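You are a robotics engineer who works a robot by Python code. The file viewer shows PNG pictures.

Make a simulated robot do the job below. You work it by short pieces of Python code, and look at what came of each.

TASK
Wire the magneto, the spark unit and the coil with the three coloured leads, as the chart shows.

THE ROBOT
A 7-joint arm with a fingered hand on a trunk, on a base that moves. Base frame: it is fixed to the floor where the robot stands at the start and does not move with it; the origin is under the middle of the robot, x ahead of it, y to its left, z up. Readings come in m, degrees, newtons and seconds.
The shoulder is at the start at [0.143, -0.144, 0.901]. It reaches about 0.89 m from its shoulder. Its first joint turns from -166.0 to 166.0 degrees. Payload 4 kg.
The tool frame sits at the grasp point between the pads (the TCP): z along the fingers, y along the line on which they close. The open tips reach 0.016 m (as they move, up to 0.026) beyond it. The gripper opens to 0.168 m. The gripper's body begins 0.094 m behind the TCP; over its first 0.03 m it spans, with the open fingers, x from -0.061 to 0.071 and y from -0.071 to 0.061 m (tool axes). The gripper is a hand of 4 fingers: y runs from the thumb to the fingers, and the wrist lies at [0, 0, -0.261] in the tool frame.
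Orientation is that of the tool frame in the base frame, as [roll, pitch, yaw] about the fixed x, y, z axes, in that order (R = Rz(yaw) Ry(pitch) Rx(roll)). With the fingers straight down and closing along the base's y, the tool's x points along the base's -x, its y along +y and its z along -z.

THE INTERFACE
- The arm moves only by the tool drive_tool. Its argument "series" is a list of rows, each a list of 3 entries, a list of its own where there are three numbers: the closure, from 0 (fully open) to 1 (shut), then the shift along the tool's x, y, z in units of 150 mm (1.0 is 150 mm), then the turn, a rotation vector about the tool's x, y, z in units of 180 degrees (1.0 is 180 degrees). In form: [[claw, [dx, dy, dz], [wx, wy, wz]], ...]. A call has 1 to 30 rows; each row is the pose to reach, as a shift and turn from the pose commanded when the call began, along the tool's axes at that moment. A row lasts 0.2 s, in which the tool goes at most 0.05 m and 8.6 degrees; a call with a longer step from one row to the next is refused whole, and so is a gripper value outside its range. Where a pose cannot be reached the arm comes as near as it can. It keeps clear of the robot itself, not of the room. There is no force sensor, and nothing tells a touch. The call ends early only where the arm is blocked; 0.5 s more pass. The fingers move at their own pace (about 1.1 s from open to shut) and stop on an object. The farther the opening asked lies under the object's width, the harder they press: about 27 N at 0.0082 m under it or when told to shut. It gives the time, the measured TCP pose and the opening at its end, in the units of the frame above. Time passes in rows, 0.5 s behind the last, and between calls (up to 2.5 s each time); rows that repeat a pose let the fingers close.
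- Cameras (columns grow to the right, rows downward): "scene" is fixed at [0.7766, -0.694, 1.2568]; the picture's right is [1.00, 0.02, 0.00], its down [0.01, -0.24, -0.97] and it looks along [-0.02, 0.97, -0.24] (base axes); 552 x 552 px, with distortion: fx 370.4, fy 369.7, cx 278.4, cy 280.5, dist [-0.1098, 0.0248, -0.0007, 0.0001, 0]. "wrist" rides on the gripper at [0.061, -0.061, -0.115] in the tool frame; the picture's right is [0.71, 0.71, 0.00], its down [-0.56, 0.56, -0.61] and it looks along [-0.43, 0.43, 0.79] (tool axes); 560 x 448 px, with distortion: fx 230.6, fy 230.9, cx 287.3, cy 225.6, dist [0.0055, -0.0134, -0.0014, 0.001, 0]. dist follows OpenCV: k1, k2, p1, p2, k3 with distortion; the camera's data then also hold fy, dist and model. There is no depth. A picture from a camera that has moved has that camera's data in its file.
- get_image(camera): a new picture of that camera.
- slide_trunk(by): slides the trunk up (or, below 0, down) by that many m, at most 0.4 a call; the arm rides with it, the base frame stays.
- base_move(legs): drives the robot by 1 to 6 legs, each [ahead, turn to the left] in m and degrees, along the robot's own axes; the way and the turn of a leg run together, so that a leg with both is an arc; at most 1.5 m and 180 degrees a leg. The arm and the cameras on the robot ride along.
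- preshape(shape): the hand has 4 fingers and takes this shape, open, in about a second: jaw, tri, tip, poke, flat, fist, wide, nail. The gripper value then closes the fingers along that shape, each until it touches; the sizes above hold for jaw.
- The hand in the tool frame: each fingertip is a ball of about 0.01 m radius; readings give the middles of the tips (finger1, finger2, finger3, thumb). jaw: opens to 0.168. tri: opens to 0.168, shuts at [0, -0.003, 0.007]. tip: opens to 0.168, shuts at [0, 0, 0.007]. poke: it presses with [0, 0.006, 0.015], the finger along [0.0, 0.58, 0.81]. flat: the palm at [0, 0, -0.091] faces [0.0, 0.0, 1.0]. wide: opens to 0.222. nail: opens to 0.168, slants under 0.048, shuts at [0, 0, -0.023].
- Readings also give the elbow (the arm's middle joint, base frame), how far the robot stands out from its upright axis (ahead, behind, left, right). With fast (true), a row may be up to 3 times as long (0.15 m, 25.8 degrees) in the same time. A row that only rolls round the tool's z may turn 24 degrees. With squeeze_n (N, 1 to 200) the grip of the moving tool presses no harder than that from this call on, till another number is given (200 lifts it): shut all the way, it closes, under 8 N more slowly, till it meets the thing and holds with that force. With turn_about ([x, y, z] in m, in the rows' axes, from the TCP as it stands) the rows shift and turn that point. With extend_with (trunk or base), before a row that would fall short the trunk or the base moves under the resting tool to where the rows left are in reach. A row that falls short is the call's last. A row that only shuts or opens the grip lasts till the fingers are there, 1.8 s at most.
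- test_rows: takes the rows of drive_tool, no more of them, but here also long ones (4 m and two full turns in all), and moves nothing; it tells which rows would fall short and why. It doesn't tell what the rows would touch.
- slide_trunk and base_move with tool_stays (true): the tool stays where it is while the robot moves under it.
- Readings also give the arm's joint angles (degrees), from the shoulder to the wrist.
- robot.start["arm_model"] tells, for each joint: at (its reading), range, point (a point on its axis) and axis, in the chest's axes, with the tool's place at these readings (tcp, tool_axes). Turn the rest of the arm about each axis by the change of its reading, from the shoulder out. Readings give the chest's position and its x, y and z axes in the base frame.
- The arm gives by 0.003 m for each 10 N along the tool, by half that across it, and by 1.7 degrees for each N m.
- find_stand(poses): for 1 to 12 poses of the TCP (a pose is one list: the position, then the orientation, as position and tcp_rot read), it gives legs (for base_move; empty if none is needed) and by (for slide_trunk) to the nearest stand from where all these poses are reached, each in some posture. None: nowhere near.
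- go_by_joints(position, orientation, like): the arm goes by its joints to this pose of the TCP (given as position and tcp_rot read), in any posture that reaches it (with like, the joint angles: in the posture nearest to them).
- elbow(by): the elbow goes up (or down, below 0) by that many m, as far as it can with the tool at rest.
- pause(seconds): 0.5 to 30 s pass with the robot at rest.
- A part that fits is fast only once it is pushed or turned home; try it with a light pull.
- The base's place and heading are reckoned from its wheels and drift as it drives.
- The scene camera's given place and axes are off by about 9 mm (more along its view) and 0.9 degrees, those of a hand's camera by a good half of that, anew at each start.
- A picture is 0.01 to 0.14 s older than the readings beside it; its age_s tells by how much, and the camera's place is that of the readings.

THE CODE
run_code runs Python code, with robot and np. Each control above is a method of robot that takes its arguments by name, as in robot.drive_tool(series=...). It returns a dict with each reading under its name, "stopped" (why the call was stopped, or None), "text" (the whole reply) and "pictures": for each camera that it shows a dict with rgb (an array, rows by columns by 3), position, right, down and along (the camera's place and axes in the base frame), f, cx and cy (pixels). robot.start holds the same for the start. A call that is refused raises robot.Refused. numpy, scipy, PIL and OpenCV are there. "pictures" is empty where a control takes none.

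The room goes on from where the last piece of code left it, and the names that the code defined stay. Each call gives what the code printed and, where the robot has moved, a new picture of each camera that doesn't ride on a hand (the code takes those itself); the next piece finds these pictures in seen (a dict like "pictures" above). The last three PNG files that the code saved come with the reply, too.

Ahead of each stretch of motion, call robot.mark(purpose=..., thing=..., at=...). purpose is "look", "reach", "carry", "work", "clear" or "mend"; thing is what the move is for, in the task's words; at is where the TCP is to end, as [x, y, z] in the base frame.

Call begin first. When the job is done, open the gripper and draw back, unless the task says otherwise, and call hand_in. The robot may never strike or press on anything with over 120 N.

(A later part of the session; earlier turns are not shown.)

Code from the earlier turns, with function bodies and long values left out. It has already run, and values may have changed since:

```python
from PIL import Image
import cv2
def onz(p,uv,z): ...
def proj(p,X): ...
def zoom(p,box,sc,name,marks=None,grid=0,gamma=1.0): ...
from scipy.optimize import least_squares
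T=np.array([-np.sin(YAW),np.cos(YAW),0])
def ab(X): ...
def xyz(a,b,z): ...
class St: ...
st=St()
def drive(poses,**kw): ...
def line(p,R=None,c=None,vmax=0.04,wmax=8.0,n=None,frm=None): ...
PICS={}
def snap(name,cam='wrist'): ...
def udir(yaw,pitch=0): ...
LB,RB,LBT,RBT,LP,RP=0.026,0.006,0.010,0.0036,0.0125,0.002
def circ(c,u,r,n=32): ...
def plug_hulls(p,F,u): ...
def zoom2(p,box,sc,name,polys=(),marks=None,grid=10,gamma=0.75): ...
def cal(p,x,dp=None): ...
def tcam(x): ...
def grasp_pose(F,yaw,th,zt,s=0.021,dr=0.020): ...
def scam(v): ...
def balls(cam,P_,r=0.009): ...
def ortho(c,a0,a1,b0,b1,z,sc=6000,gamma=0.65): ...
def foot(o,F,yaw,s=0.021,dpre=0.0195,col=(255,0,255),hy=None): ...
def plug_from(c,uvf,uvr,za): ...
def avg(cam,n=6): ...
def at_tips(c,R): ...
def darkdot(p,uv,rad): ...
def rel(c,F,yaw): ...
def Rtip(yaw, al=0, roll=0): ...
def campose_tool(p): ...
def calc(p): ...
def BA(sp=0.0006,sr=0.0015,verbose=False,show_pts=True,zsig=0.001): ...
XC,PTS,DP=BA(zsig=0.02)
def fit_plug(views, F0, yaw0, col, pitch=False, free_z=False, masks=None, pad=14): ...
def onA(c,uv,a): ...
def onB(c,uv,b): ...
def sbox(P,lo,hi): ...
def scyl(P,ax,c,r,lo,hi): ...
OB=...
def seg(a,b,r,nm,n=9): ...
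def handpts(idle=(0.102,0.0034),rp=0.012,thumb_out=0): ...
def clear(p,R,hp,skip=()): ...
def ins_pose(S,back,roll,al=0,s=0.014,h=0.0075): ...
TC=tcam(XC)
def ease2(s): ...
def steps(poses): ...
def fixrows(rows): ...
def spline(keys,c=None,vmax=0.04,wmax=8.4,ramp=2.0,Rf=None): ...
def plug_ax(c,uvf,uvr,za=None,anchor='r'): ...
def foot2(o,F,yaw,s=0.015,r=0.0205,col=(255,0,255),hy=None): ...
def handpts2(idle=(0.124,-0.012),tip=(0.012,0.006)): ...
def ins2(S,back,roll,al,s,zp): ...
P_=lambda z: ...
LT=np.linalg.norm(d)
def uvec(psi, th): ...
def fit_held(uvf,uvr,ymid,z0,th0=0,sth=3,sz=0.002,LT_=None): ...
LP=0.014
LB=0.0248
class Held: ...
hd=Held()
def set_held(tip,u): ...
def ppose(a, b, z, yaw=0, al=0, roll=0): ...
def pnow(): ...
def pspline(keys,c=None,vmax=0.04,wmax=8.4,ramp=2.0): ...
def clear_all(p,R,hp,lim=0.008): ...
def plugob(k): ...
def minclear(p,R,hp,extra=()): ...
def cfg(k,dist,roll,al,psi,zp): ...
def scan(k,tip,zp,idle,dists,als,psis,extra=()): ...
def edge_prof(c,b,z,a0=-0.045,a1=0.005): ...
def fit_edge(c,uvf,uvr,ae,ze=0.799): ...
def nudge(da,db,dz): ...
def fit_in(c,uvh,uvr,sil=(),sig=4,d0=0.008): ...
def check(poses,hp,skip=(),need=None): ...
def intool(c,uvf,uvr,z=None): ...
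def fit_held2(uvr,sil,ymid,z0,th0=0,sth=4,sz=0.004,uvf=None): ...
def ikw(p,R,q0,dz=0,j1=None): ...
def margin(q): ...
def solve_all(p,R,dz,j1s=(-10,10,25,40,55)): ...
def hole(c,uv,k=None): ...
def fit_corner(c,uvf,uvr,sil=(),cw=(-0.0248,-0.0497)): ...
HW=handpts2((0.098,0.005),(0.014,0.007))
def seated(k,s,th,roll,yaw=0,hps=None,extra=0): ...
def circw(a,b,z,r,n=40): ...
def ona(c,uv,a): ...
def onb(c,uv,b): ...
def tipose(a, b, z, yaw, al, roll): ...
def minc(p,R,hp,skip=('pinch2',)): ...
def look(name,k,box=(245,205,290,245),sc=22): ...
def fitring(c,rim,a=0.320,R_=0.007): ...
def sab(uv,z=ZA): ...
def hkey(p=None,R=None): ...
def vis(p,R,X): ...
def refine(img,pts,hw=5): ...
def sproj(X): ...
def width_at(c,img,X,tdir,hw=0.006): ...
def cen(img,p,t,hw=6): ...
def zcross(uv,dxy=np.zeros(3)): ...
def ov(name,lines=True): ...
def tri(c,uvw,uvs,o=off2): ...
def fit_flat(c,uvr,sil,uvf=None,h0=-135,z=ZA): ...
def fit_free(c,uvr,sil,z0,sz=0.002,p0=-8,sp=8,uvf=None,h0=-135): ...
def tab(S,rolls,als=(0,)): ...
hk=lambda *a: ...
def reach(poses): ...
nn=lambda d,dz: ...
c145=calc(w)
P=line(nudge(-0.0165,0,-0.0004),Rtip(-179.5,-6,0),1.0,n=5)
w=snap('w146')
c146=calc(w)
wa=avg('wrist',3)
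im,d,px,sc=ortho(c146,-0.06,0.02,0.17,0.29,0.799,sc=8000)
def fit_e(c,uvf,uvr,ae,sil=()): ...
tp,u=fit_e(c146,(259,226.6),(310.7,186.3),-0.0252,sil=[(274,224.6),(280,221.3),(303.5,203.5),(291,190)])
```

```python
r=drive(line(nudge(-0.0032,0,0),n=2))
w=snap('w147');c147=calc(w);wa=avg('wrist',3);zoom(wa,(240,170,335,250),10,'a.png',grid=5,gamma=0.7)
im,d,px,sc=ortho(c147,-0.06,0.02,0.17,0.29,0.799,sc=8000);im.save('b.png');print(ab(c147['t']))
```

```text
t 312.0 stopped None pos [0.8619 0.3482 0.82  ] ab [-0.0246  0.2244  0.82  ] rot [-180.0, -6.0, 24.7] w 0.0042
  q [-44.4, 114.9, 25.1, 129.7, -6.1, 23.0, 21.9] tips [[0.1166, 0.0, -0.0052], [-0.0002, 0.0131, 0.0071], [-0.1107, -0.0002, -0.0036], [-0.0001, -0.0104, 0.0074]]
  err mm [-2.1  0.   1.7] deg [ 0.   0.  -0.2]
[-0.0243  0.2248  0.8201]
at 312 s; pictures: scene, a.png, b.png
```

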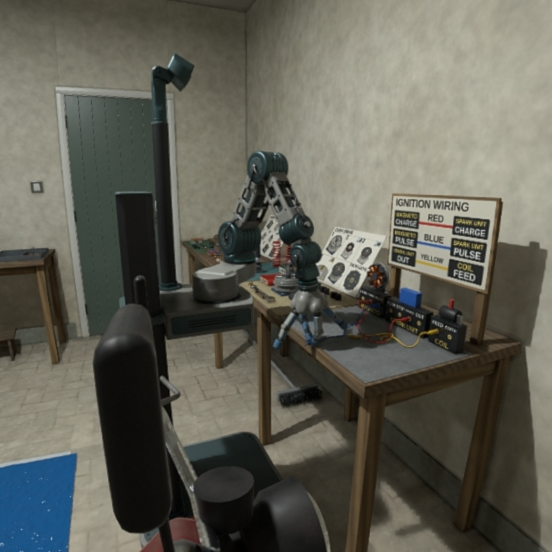

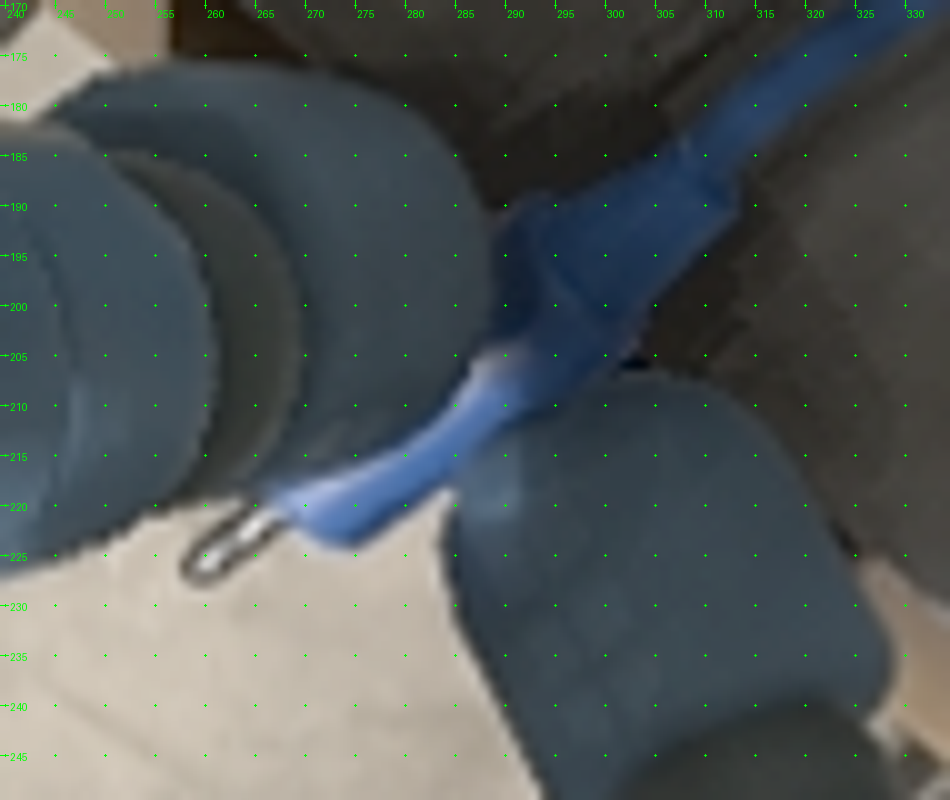

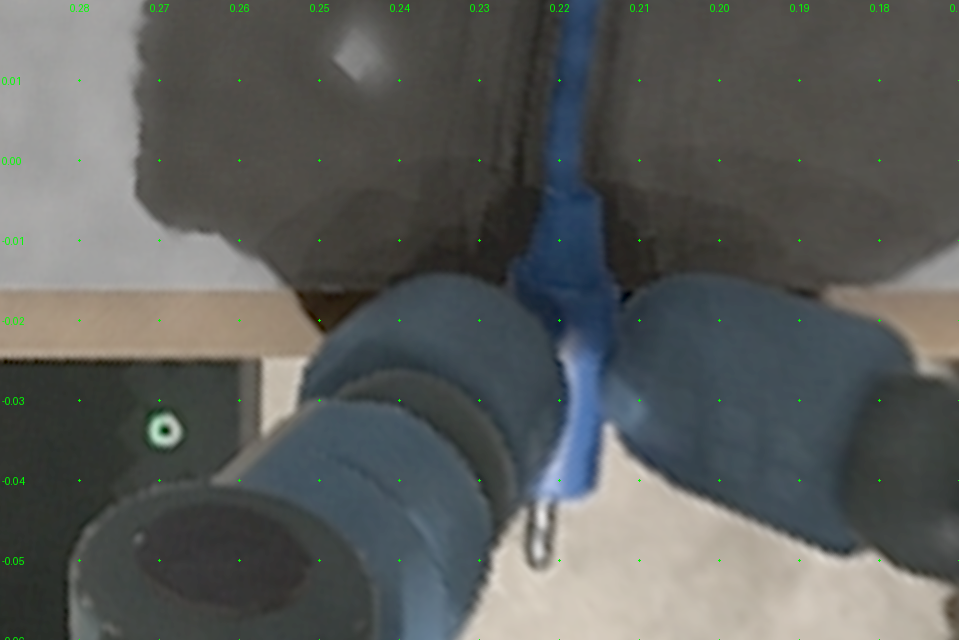

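```python
robot.mark(purpose='reach',thing='blue lead, second plug (deeper grip at the edge)',at=xyz(-0.032,0.2235,0.811).tolist())
p1=nudge(-0.0016,0,0.0003)
r=drive([(p1,st.R,1.0),(p1,st.R,1.0),(p1,st.R,0.885)],squeeze_n=3)
w=snap('w148');c148=calc(w);wa=avg('wrist',3);zoom(wa,(240,170,335,250),10,'a.png',grid=5,gamma=0.7)
im,d,px,sc=ortho(c148,-0.06,0.02,0.17,0.29,0.799,sc=8000);im.save('b.png');print(ab(c148['t']))
```

```text
t 313.7 stopped None pos [0.8601 0.348  0.819 ] ab [-0.0263  0.225   0.819 ] rot [-180.0, -5.9, 24.7] w 0.019
  q [-44.3, 115.1, 25.2, 129.9, -6.0, 22.8, 21.4] tips [[0.1227, 0.0003, -0.0121], [-0.0003, 0.0196, 0.0073], [-0.123, -0.0001, -0.0124], [0.0001, -0.0193, 0.0074]]
  err mm [-2.4  0.5  0.4] deg [-0.04  0.09 -0.2 ]
[-0.0266  0.2243  0.819 ]
at 314 s; pictures: scene, a.png, b.png
```

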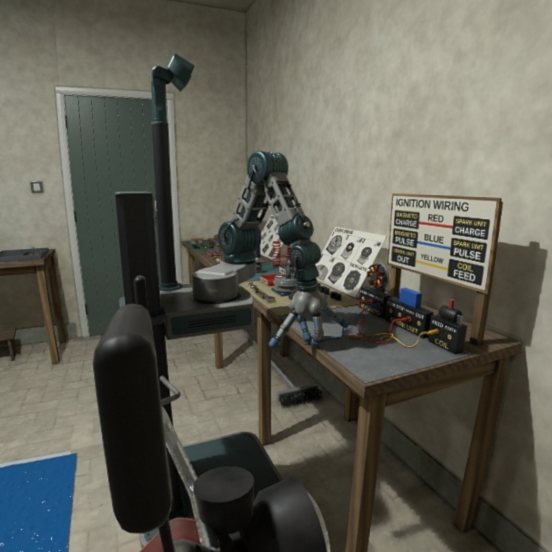

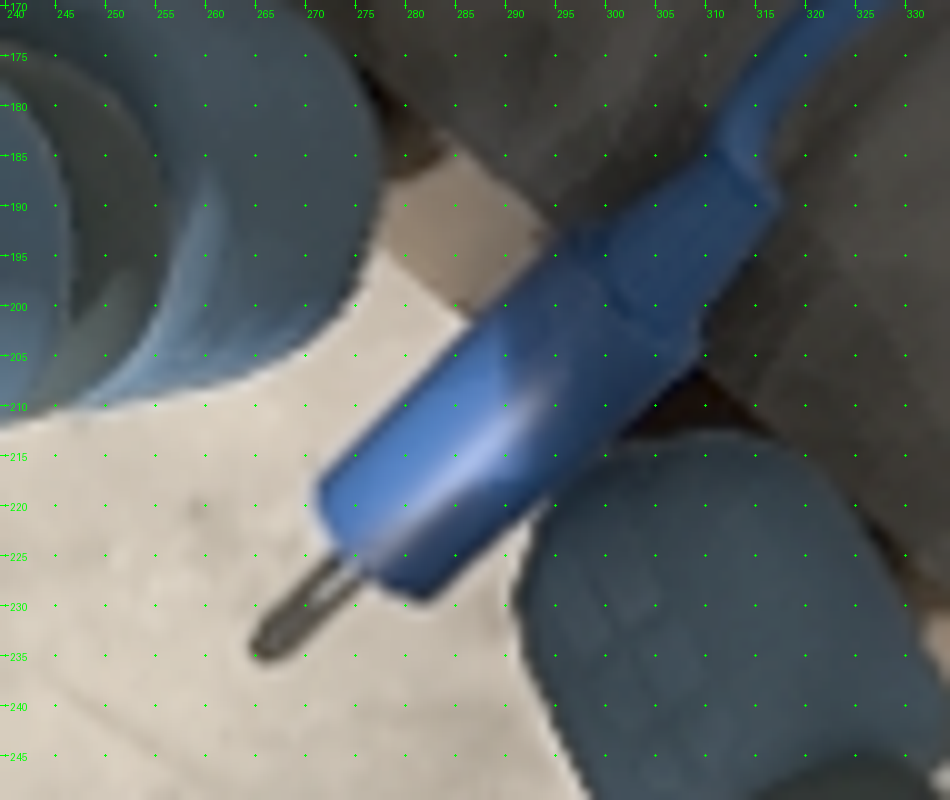

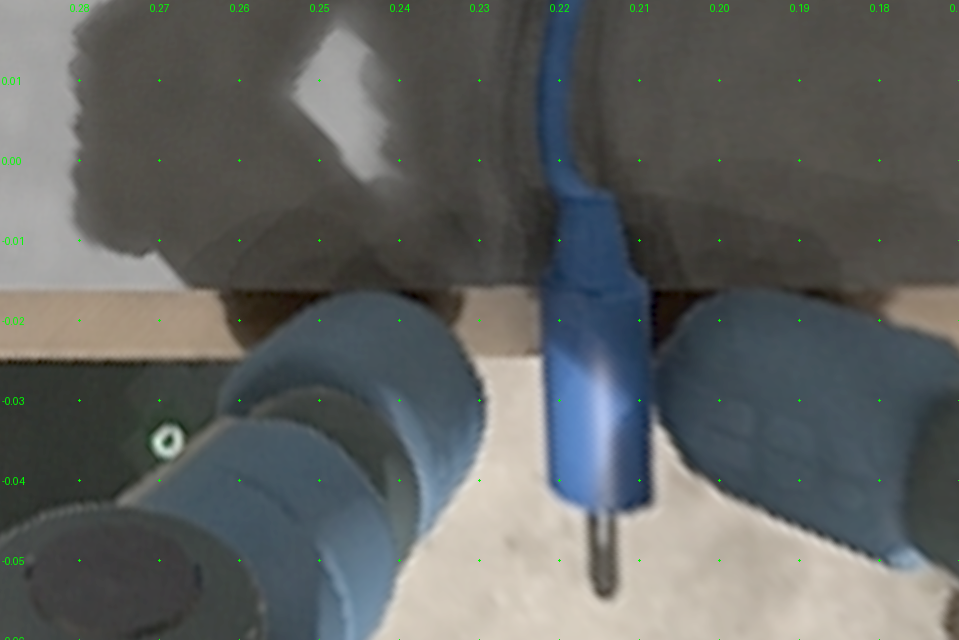

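```python
ae=ab(onz(c148,(282,198),0.799))[0];print(ae)
tp,u=fit_e(c148,(265.7,234.2),(314.3,186.8),ae,sil=[(270.8,218.5),(272.8,223.3),(282,229.8),(290,223),(279,209),(287,201),(305,209.3),(295,193.3)])
zoom2(wa,(240,170,335,250),10,'a.png',polys=plug_hulls(c148,tp-u*LP,u));print(ab(c148['t']),ab(st.p))
```

```text
-0.024559485058577104
tip [-0.052   0.2167  0.8032] yaw 184.2 pitch -4.4 edge at s 13.2 s5 [-0.0331  0.2181  0.8046] [-0.6  0.7 -0.5  1.2 -0.6 -0.6 -0.8  0.1 -0.1 -0.  -0.3  0.4  0.4]
[-0.0266  0.2243  0.819 ] [-0.0243  0.2235  0.8186]
at 314 s; pictures: a.png
```

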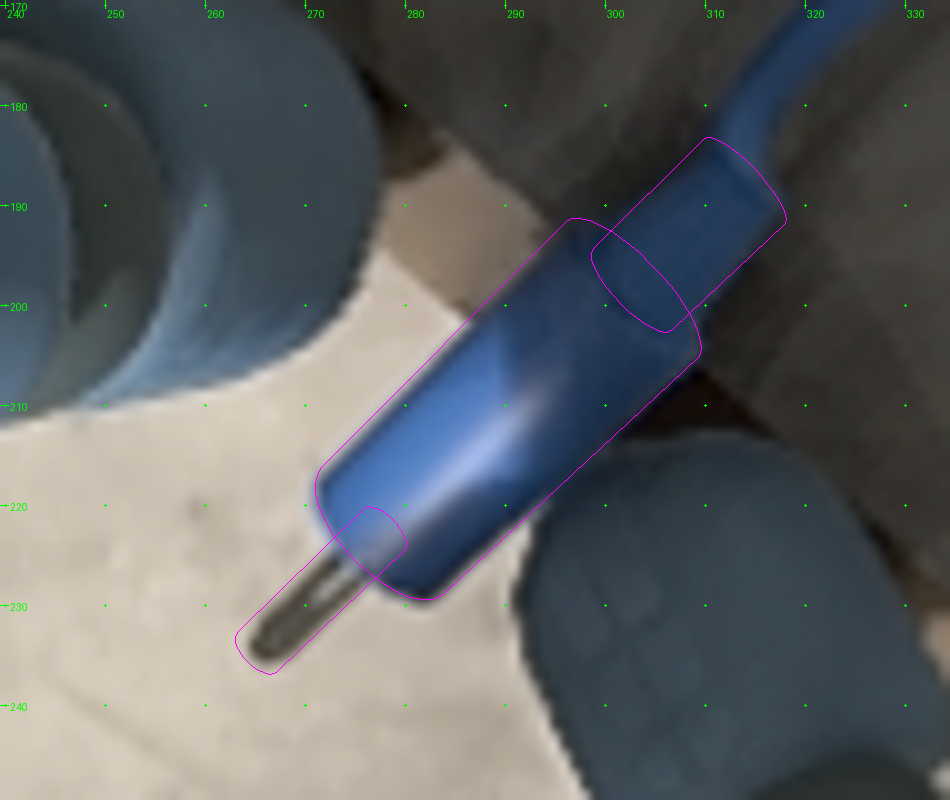

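```python
R0=Rtip(-177,-2.5,0)
pA=xyz(-0.0292,0.2178,0.8186);pB=xyz(-0.0312,0.2172,0.8158)
P=[(0.5*(st.p+pA),Rtip(-178.3,-4.3,0),0.875),(pA,R0,0.875),(pB,R0,0.875)]
print(reach(P+[(xyz(-0.033,0.2172,0.812),R0,1),(xyz(-0.028,0.2172,0.85),R0,1)]))
r=drive(P)
w=snap('w149');c149=calc(w);wa=avg('wrist',3);zoom(wa,(240,170,335,250),10,'a.png',grid=5,gamma=0.7)
im,d,px,sc=ortho(c149,-0.06,0.02,0.17,0.29,0.799,sc=8000);im.save('b.png');print(ab(c149['t']))
```

```text
every row is in reach

t 314.8 stopped None pos [0.8558 0.3395 0.817 ] ab [-0.0337  0.219   0.817 ] rot [180.0, -2.5, 27.2] w 0.0191
  q [-43.8, 112.9, 26.3, 127.9, -2.7, 25.0, 19.2] tips [[0.1248, -0.0001, -0.0119], [-0.0003, 0.0196, 0.0073], [-0.1246, -0.0004, -0.0125], [0.0001, -0.0193, 0.0074]]
  err mm [-3.1  0.6  1.2] deg [-0.  -0.  -0.2]
[-0.0335  0.219   0.8173]
at 315 s; pictures: scene, a.png, b.png
```

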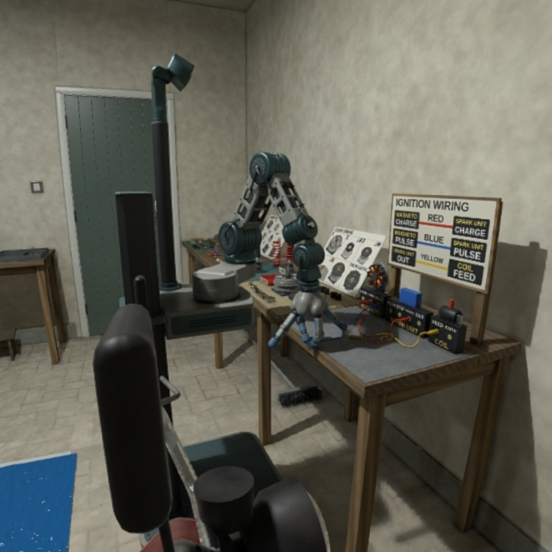

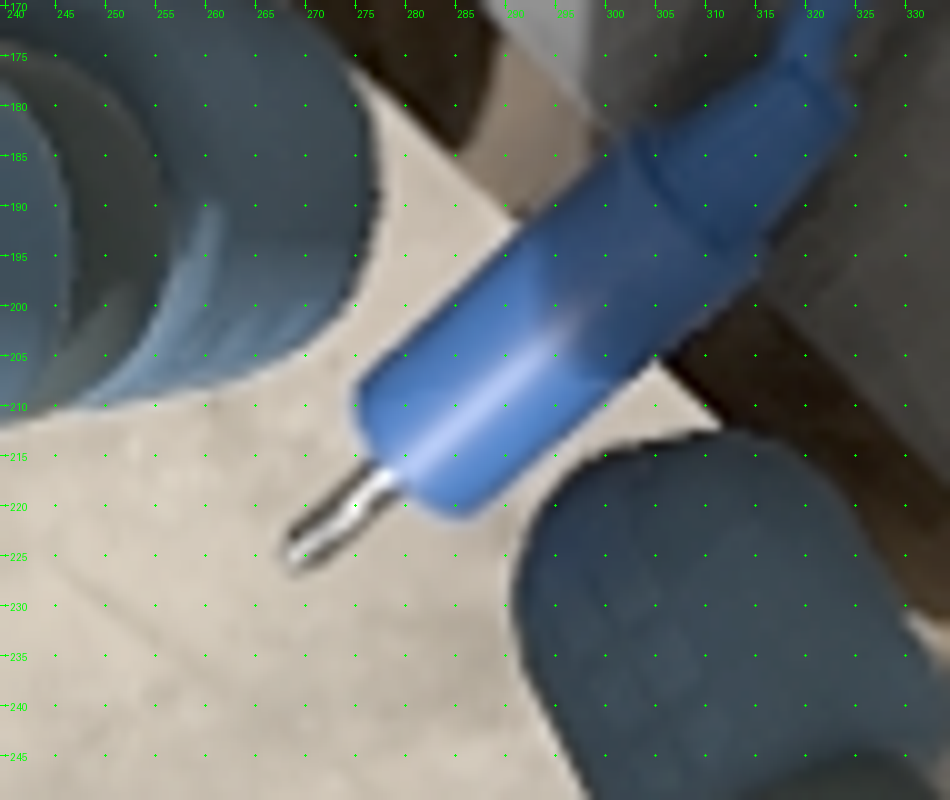

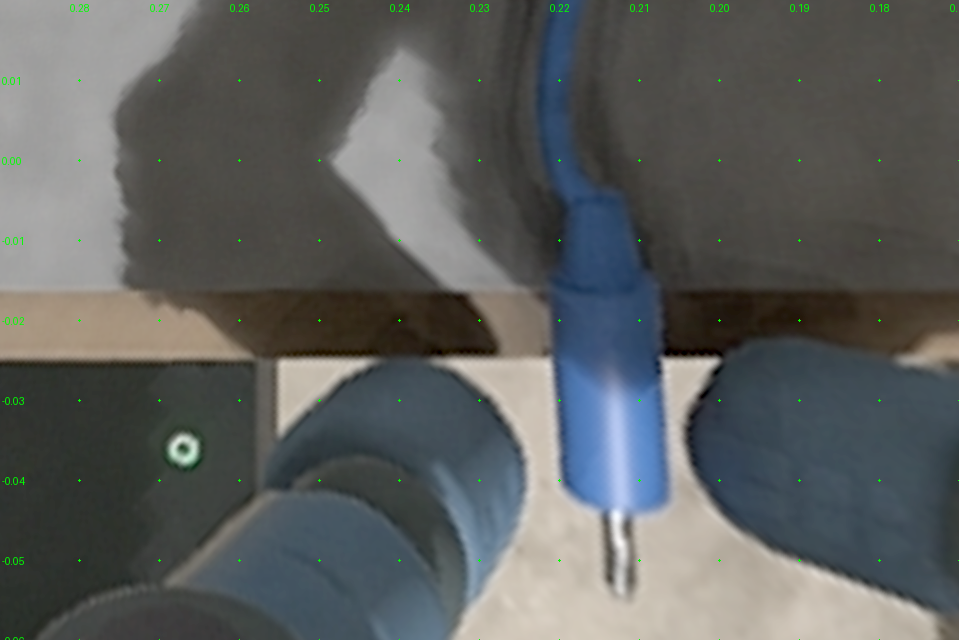

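```python
ae=ab(onz(c149,(284,184.8),0.799))[0];print(ae)
silb=[(274.7,209.5),(276.5,214.5),(286,221.4),(295,214.5),(283,200.8),(291,193),(305,205.3),(300,184.5),(314,197)]
tp,u=fit_e(c149,(268.8,225),(321.5,178.3),ae,sil=silb)
tp2,u2=fit_free(c149,(321.5,178.3),silb,0.806,sz=0.003,p0=-6,sp=10,uvf=(268.8,225),h0=-177)
for t_,u_ in ((tp,u),(tp2,u2)): print(np.round((t_-u_*(LP+0.005)-c149['t'])@c149['Rtc']*1000,1))
zoom2(wa,(240,170,335,250),10,'a.png',polys=plug_hulls(c149,tp-u*LP,u));print(ab(c149['t']),ab(st.p))
```

```text
-0.02470940642157016
tip [-0.0522  0.2142  0.8029] yaw 186.0 pitch -4.5 edge at s 13.5 s5 [-0.0333  0.2162  0.8044] [-0.3  1.1 -1.1  0.4 -0.6 -0.8 -0.7 -0.4  0.7  0.4  0.4  0.4  1.2  0.2]
tip [-0.052   0.2144  0.8035] heading -173.7 pitch -4.7 s13 [-0.0252  0.2173  0.8057] in tool [ 7.7  2.1 11.9] [-0.9  0.2 -0.5 -0.5 -0.4 -0.2  0.7  0.4  0.5  0.5  1.2 -0.2  1.1 -0.1  0.1]
[-0.5  2.8 12.8]
[-0.3  2.6 12.2]
[-0.0335  0.219   0.8173] [-0.0312  0.2172  0.8158]
at 315 s; pictures: a.png
```

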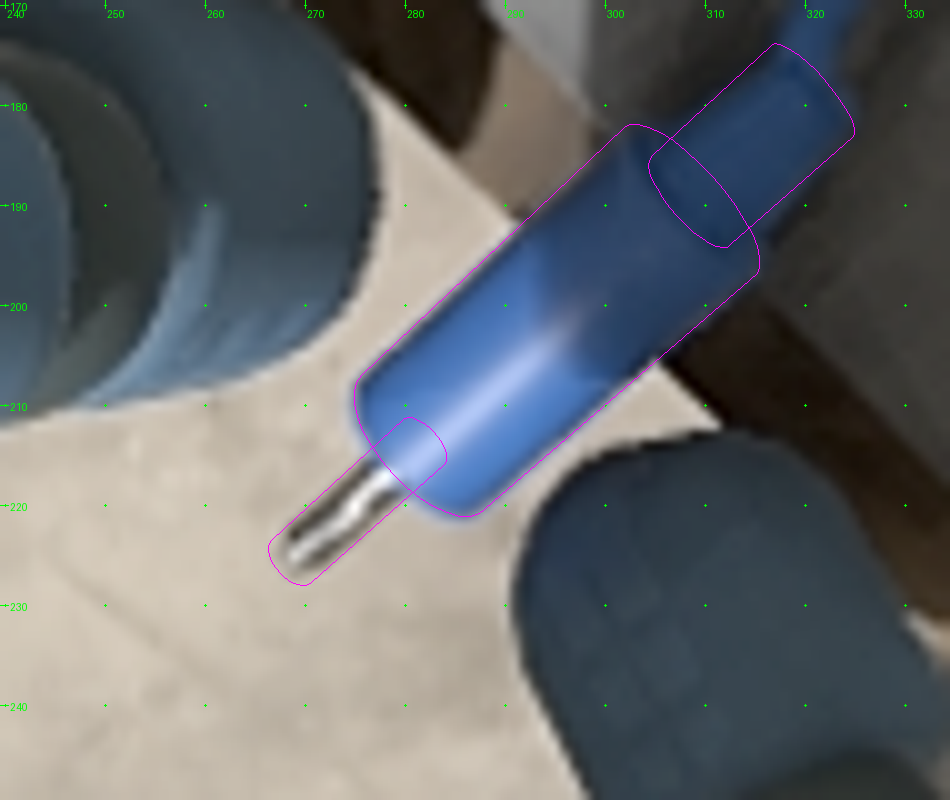

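```python
R0=Rtip(-175,-1,0)
p1=nudge(0.0004,-0.0025,-0.0038)
r=drive(line(p1,R0,0.885,n=2))
w=snap('w150');c150=calc(w);wa=avg('wrist',3)
print(np.round((tp-u*(LP+0.005)-c150['t'])@c150['Rtc']*1000,1),ab(c150['t']))
zoom2(wa,(240,170,335,250),10,'a.png',polys=plug_hulls(c150,tp-u*LP,u))
```

```text
t 315.7 stopped None pos [0.8579 0.3372 0.8138] ab [-0.0328  0.216   0.8138] rot [-179.9, -0.7, 28.9] w 0.0196
  q [-43.6, 111.0, 27.7, 126.5, -0.8, 25.7, 18.4] tips [[0.1248, -0.0001, -0.0119], [-0.0002, 0.0184, 0.0057], [-0.1246, -0.0004, -0.0125], [0.0001, -0.0193, 0.0074]]
  err mm [-2.4  0.4  1.8] deg [-0.06  0.31 -0.5 ]
[ 0.2 -0.6  9.1] [-0.0336  0.2155  0.8135]
at 316 s; pictures: scene, a.png
```

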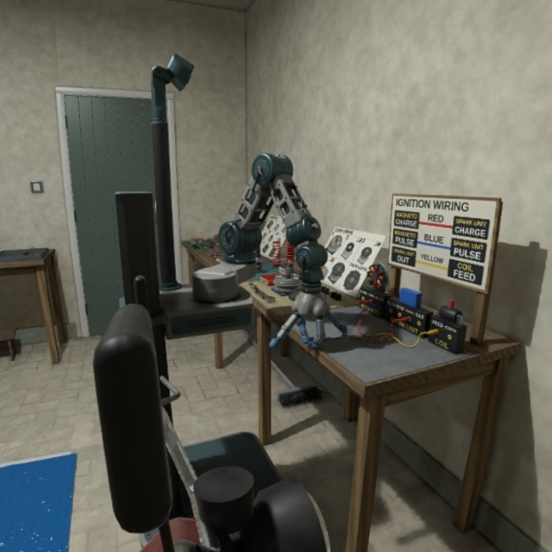

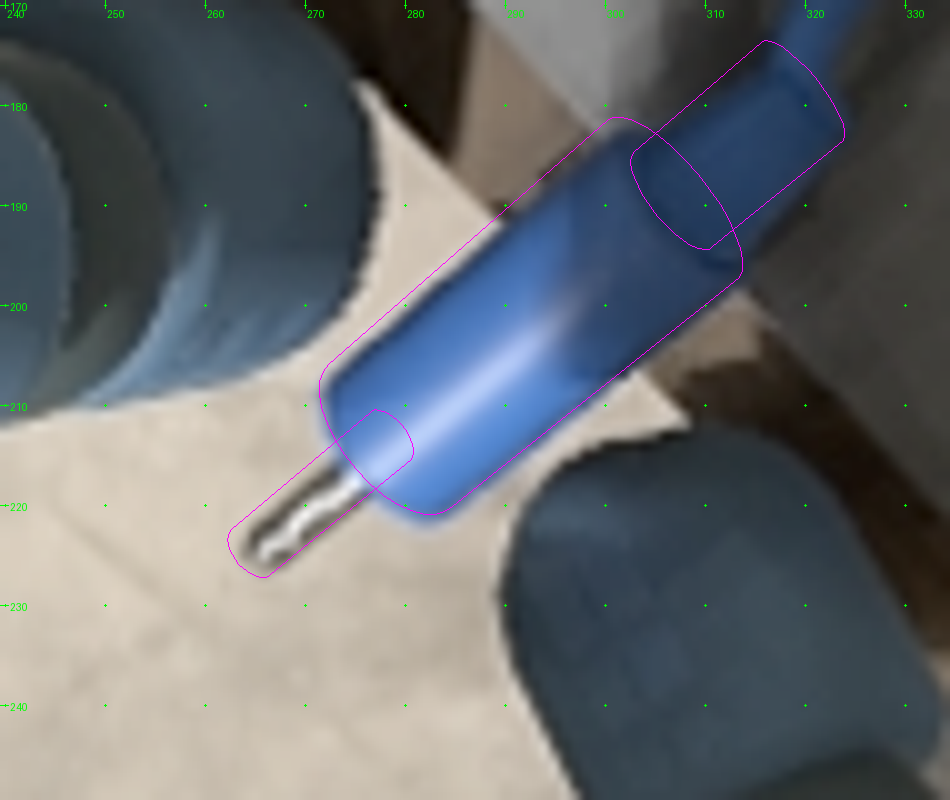

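```python
p1=nudge(0.0003,0,-0.0003)
r=drive([(p1,st.R,1.0),(p1,st.R,1.0)],squeeze_n=9)
w=snap('w151');c151=calc(w);wa=avg('wrist',2);zoom(wa,(250,165,335,240),11,'a.png',grid=5,gamma=0.7)
```

```text
t 317.2 stopped None pos [0.8582 0.3364 0.8129] ab [-0.0328  0.2152  0.8129] rot [180.0, -0.7, 28.8] w 0.0085
  q [-43.6, 111.0, 27.8, 126.4, -0.7, 25.6, 18.4] tips [[0.1107, 0.0004, -0.002], [0.0, 0.0131, 0.0065], [-0.1098, 0.0001, -0.0013], [-0.0003, -0.0132, 0.0063]]
  err mm [-2.3 -0.5  1.2] deg [-0.15  0.26 -0.6 ]
at 317 s; pictures: scene, a.png
```

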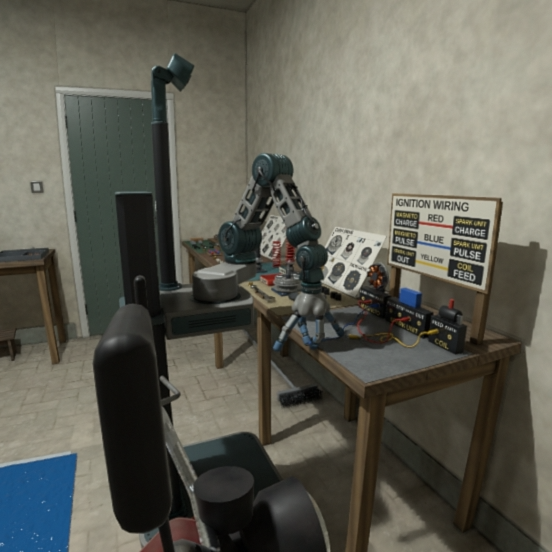

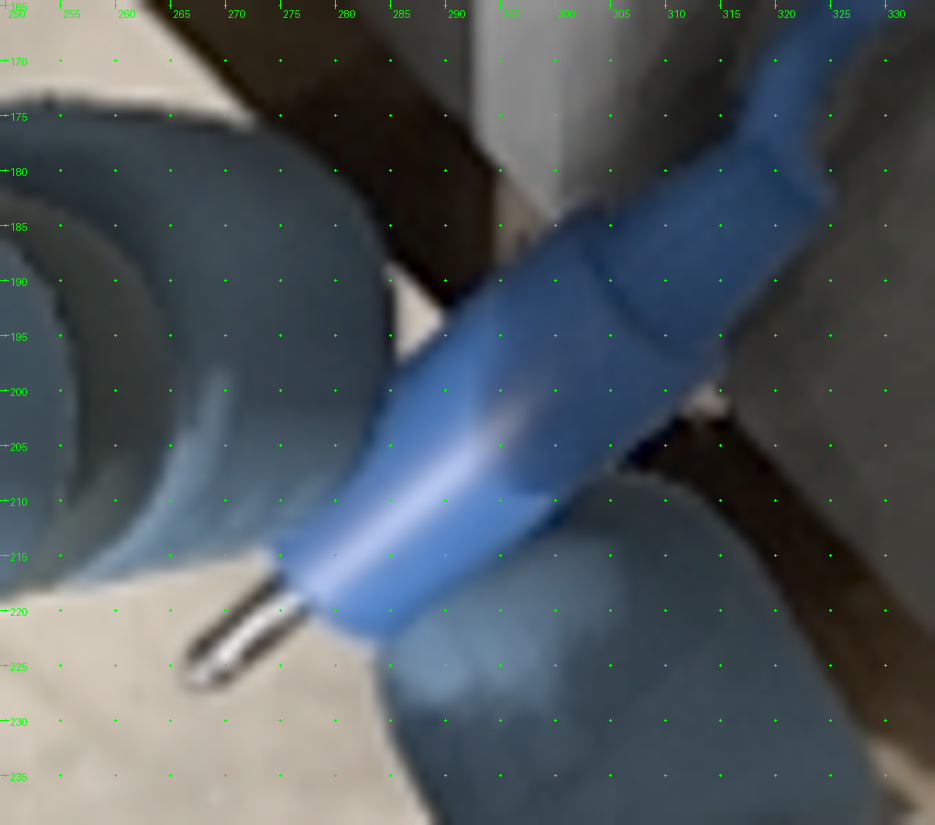

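```python
silb=[(274,215),(278.5,220.5),(283.5,223),(290,217.8),(305,206.5),(314.5,198.5),(287,197.3),(295,190),(301,184.5)]
tip,u=fit_held2((321.7,179.7),silb,0.0,0.0085,th0=-4,sth=4,uvf=(267.2,226));set_held(tip,u)
zoom2(dict(TC,rgb=wa['rgb']),(250,165,335,240),11,'a.png',polys=plug_hulls(TC,tip-u*LP,u))
S=ab(PTS['s1']);print(S)
for ro in (-12,-8,-4,0,4):
    print(ro,'pre',clear_all(*tipose(S[0]-0.002,S[1],S[2],0,0,ro),HW),'in7',clear_all(*tipose(S[0]+0.007,S[1],S[2],0,0,ro),HW))
k0=pnow();print(np.round(k0,4))
keys=[(0,*k0),(0.35,k0[0]+0.004,k0[1]+0.001,0.825,k0[3],k0[4],0),(1.0,0.012,0.223,0.868,-160,-2,0),(2,0.07,0.24,0.90,-108,0,0),(3,0.13,0.262,0.912,-50,0,-2),(3.9,0.185,0.275,0.912,0,0,-4)]
P=pspline(keys,c=1.0,vmax=0.03,wmax=8.2,ramp=2.5)
print(len(P));steps(P);check(P,HW,skip=('table',),need=0.008)
Q=P[::2]+[P[-1],(*ppose(0.29,0.275,0.90,0,0,-4),1.0),(*tipose(S[0]+LP+0.008,S[1],S[2],0,0,-4),1.0)]
print(reach(Q));print(reach(P[:30]))
```

```text
tip [-18.6   1.3   9.8] yaw 2.3 pitch -5.1 at pinch [0.  0.5 8.1] s 4.7 res [-1.   1.6 -0.5 -0.4 -0.7  2.   0.9  1.2  1.8  1.2  0.7  1.1 -0.1 -0.3 -1.5  0.4] sd [0.5 0.4 0.7 0.8 1.4]
[0.3203 0.2743 0.8449]
-12 pre {} in7 {'spark/pinch2': 0.4, 'mag/pinch1': 1.5, 'mag/pinch2': 2.3}
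-8 pre {} in7 {'spark/pinch2': 0.4, 'mag/pinch1': 1.5, 'mag/pinch2': 2.3}
-4 pre {} in7 {'spark/pinch1': 6.8, 'spark/pinch2': 0.4, 'mag/pinch1': 1.5, 'mag/pinch2': 2.5}
0 pre {} in7 {'spark/pinch1': 5.8, 'spark/pinch2': 0.4, 'mag/pinch1': 2.1, 'mag/pinch2': 2.7}
4 pre {'box/idleF': 8.0} in7 {'spark/pinch1': 5.4, 'spark/pinch2': 0.4, 'mag/pinch1': 3.4, 'mag/pinch2': 3.1}
[  -0.0303    0.2142    0.8036 -172.699    -6.0867    0.25  ]
26
max step 0.0262 7.9
clearance (np.float64(0.0426), 'spark', 'idleF', 25)
every row is in reach

every row is in reach
at 317 s; pictures: scene, a.png
```

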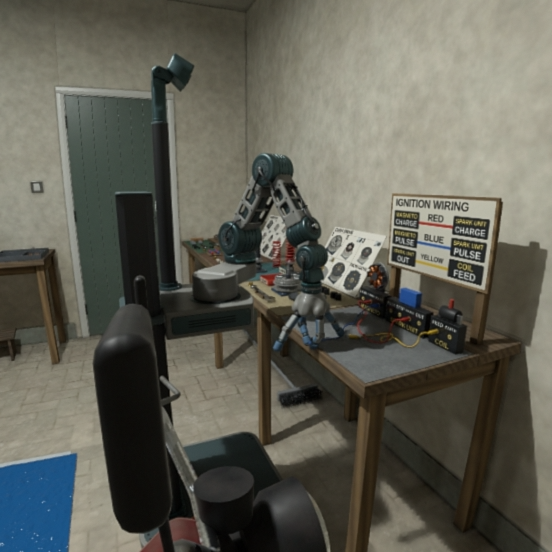

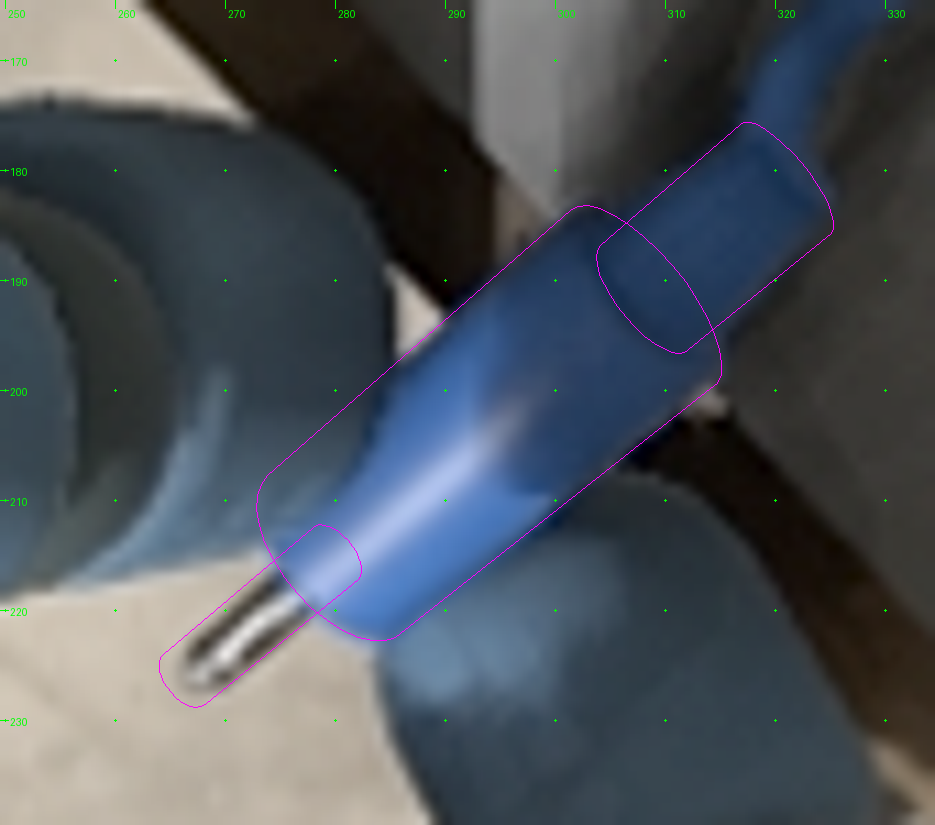

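```python
keys[-1]=(3.9,0.185,0.275,0.912,0,0,-1);keys[-2]=(3,0.13,0.262,0.912,-50,0,0)
P=pspline(keys,c=1.0,vmax=0.03,wmax=8.2,ramp=2.5)
robot.mark(purpose='carry',thing='blue lead, second plug to spark unit PULSE',at=tipose(S[0]-0.002,S[1],S[2],0,0,-1)[0].tolist())
r=drive(P[:5],squeeze_n=11)
w=snap('w152');c152=calc(w);Image.fromarray(w['rgb']).resize((1120,896),Image.BICUBIC).save('a.png')
zoom2(dict(TC,rgb=w['rgb']),(250,165,335,240),11,'b.png',polys=plug_hulls(TC,hd.tip-hd.u*LP,hd.u))
Prest=P[5:]
```

```text
t 318.7 stopped None pos [0.9003 0.3691 0.8846] ab [0.019  0.2276 0.8846] rot [-180.0, 3.8, 46.8] w 0.0066
  q [-45.8, 98.7, 19.1, 119.7, 5.0, 42.0, 11.3] tips [[0.1056, -0.0002, 0.0008], [0.0001, 0.0123, 0.0067], [-0.098, 0.0003, 0.0046], [0.0005, -0.0125, 0.0074]]
  err mm [-2.3  0.9  2.3] deg [-0.16  0.21 -0.25]
at 319 s; pictures: scene, a.png, b.png
```

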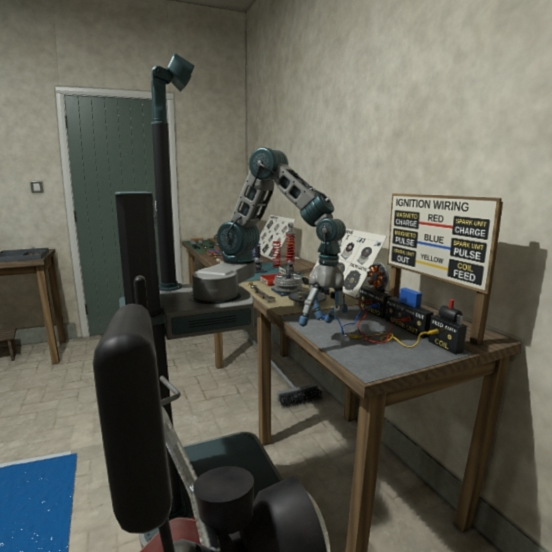

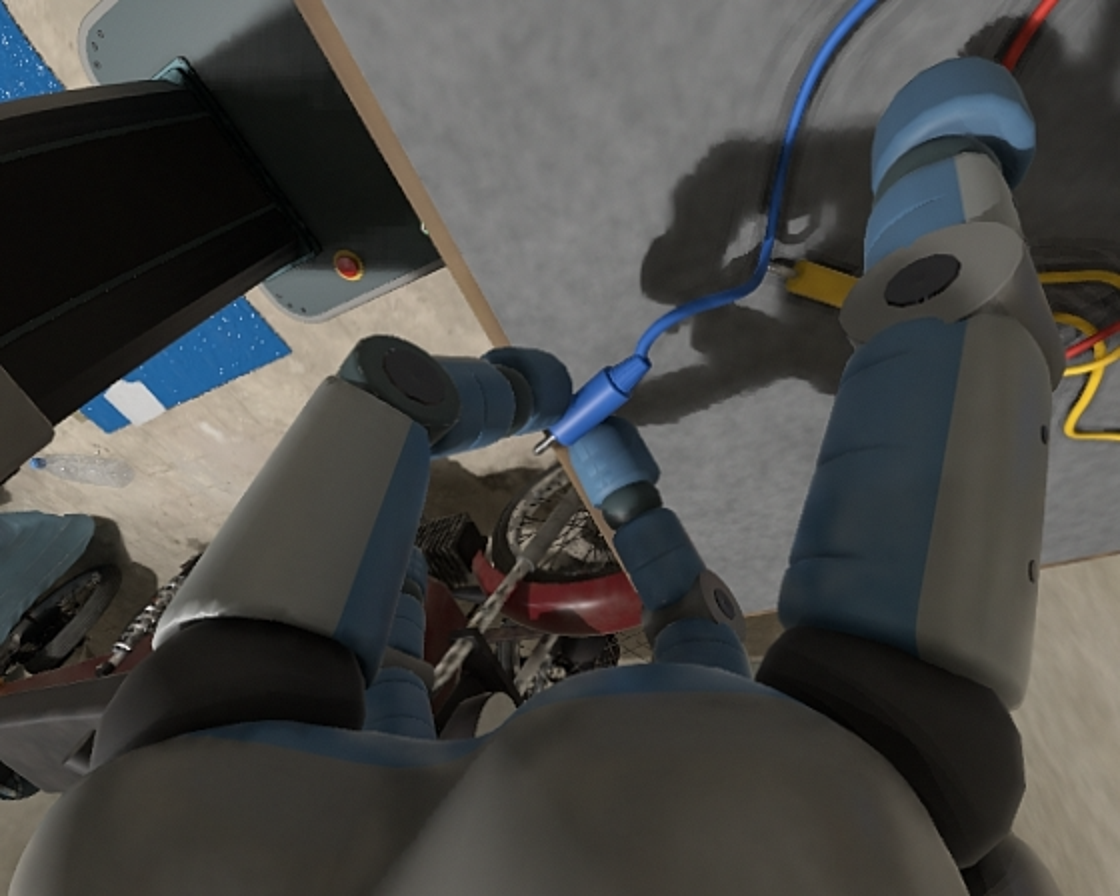

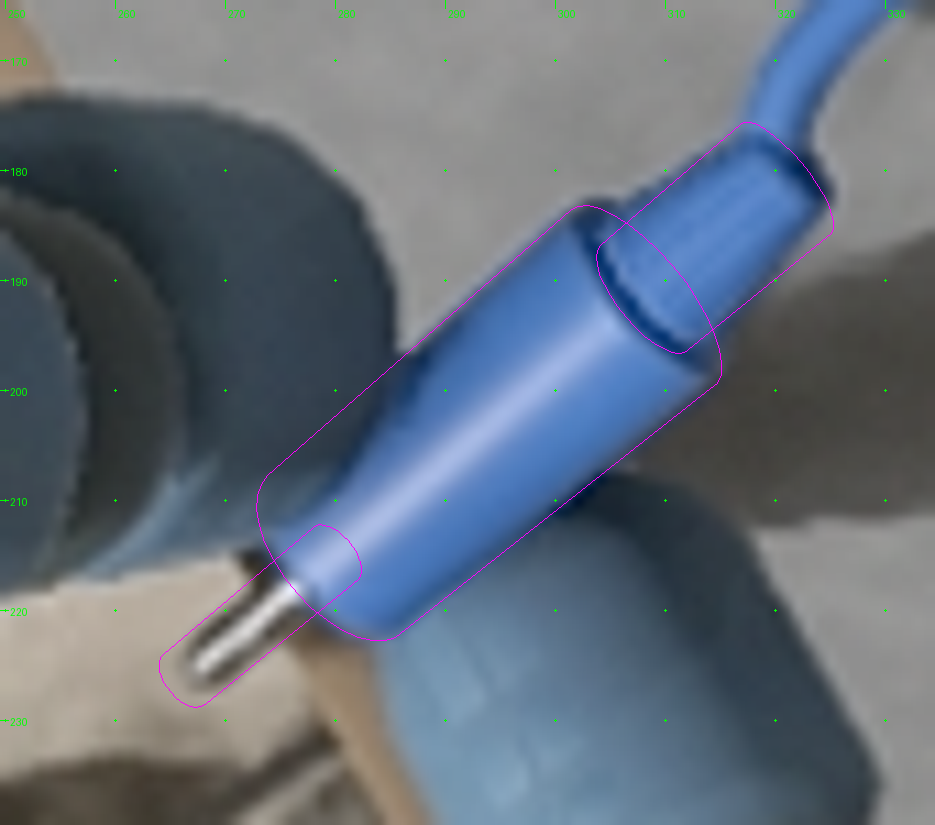

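```python
import inspect
print(st.p, st.c, ab(st.p))
print(len(Prest))
```

```text
[0.9026 0.3682 0.8823] 1.0 [0.0208 0.2258 0.8823]
21
at 319 s; pictures: none, as the robot has not moved
```

```python
for p in Prest[::2]+[Prest[-1]]: print(np.round(hkey(p[0],p[1]),3),p[2])
sc=avg('scene',4)
from PIL import Image
Image.fromarray(np.clip(sc,0,255).astype(np.uint8)).resize((1104,1104),Image.LANCZOS).save('s.png')
wa=avg('wrist',3)
Image.fromarray(np.clip(wa,0,255).astype(np.uint8)).resize((1120,896),Image.LANCZOS).save('w.png')
print(hd.tip,hd.u,hd.m,hd.L)
print(OB.keys() if hasattr(OB,'keys') else OB)
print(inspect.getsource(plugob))
```

```text
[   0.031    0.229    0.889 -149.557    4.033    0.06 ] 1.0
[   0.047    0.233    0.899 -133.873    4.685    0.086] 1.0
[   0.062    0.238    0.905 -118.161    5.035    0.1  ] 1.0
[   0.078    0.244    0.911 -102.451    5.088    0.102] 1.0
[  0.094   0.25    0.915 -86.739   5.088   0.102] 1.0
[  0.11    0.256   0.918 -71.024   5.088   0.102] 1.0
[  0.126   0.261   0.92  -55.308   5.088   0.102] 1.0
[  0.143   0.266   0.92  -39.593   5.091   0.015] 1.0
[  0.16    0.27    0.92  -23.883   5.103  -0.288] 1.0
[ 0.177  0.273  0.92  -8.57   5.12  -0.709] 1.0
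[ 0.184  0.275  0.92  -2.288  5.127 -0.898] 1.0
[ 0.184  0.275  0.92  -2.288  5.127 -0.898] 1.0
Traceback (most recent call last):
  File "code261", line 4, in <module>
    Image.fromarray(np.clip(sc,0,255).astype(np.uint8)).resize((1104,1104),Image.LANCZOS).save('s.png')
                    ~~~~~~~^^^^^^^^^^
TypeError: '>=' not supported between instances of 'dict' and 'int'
at 319 s; pictures: none, as the robot has not moved
```

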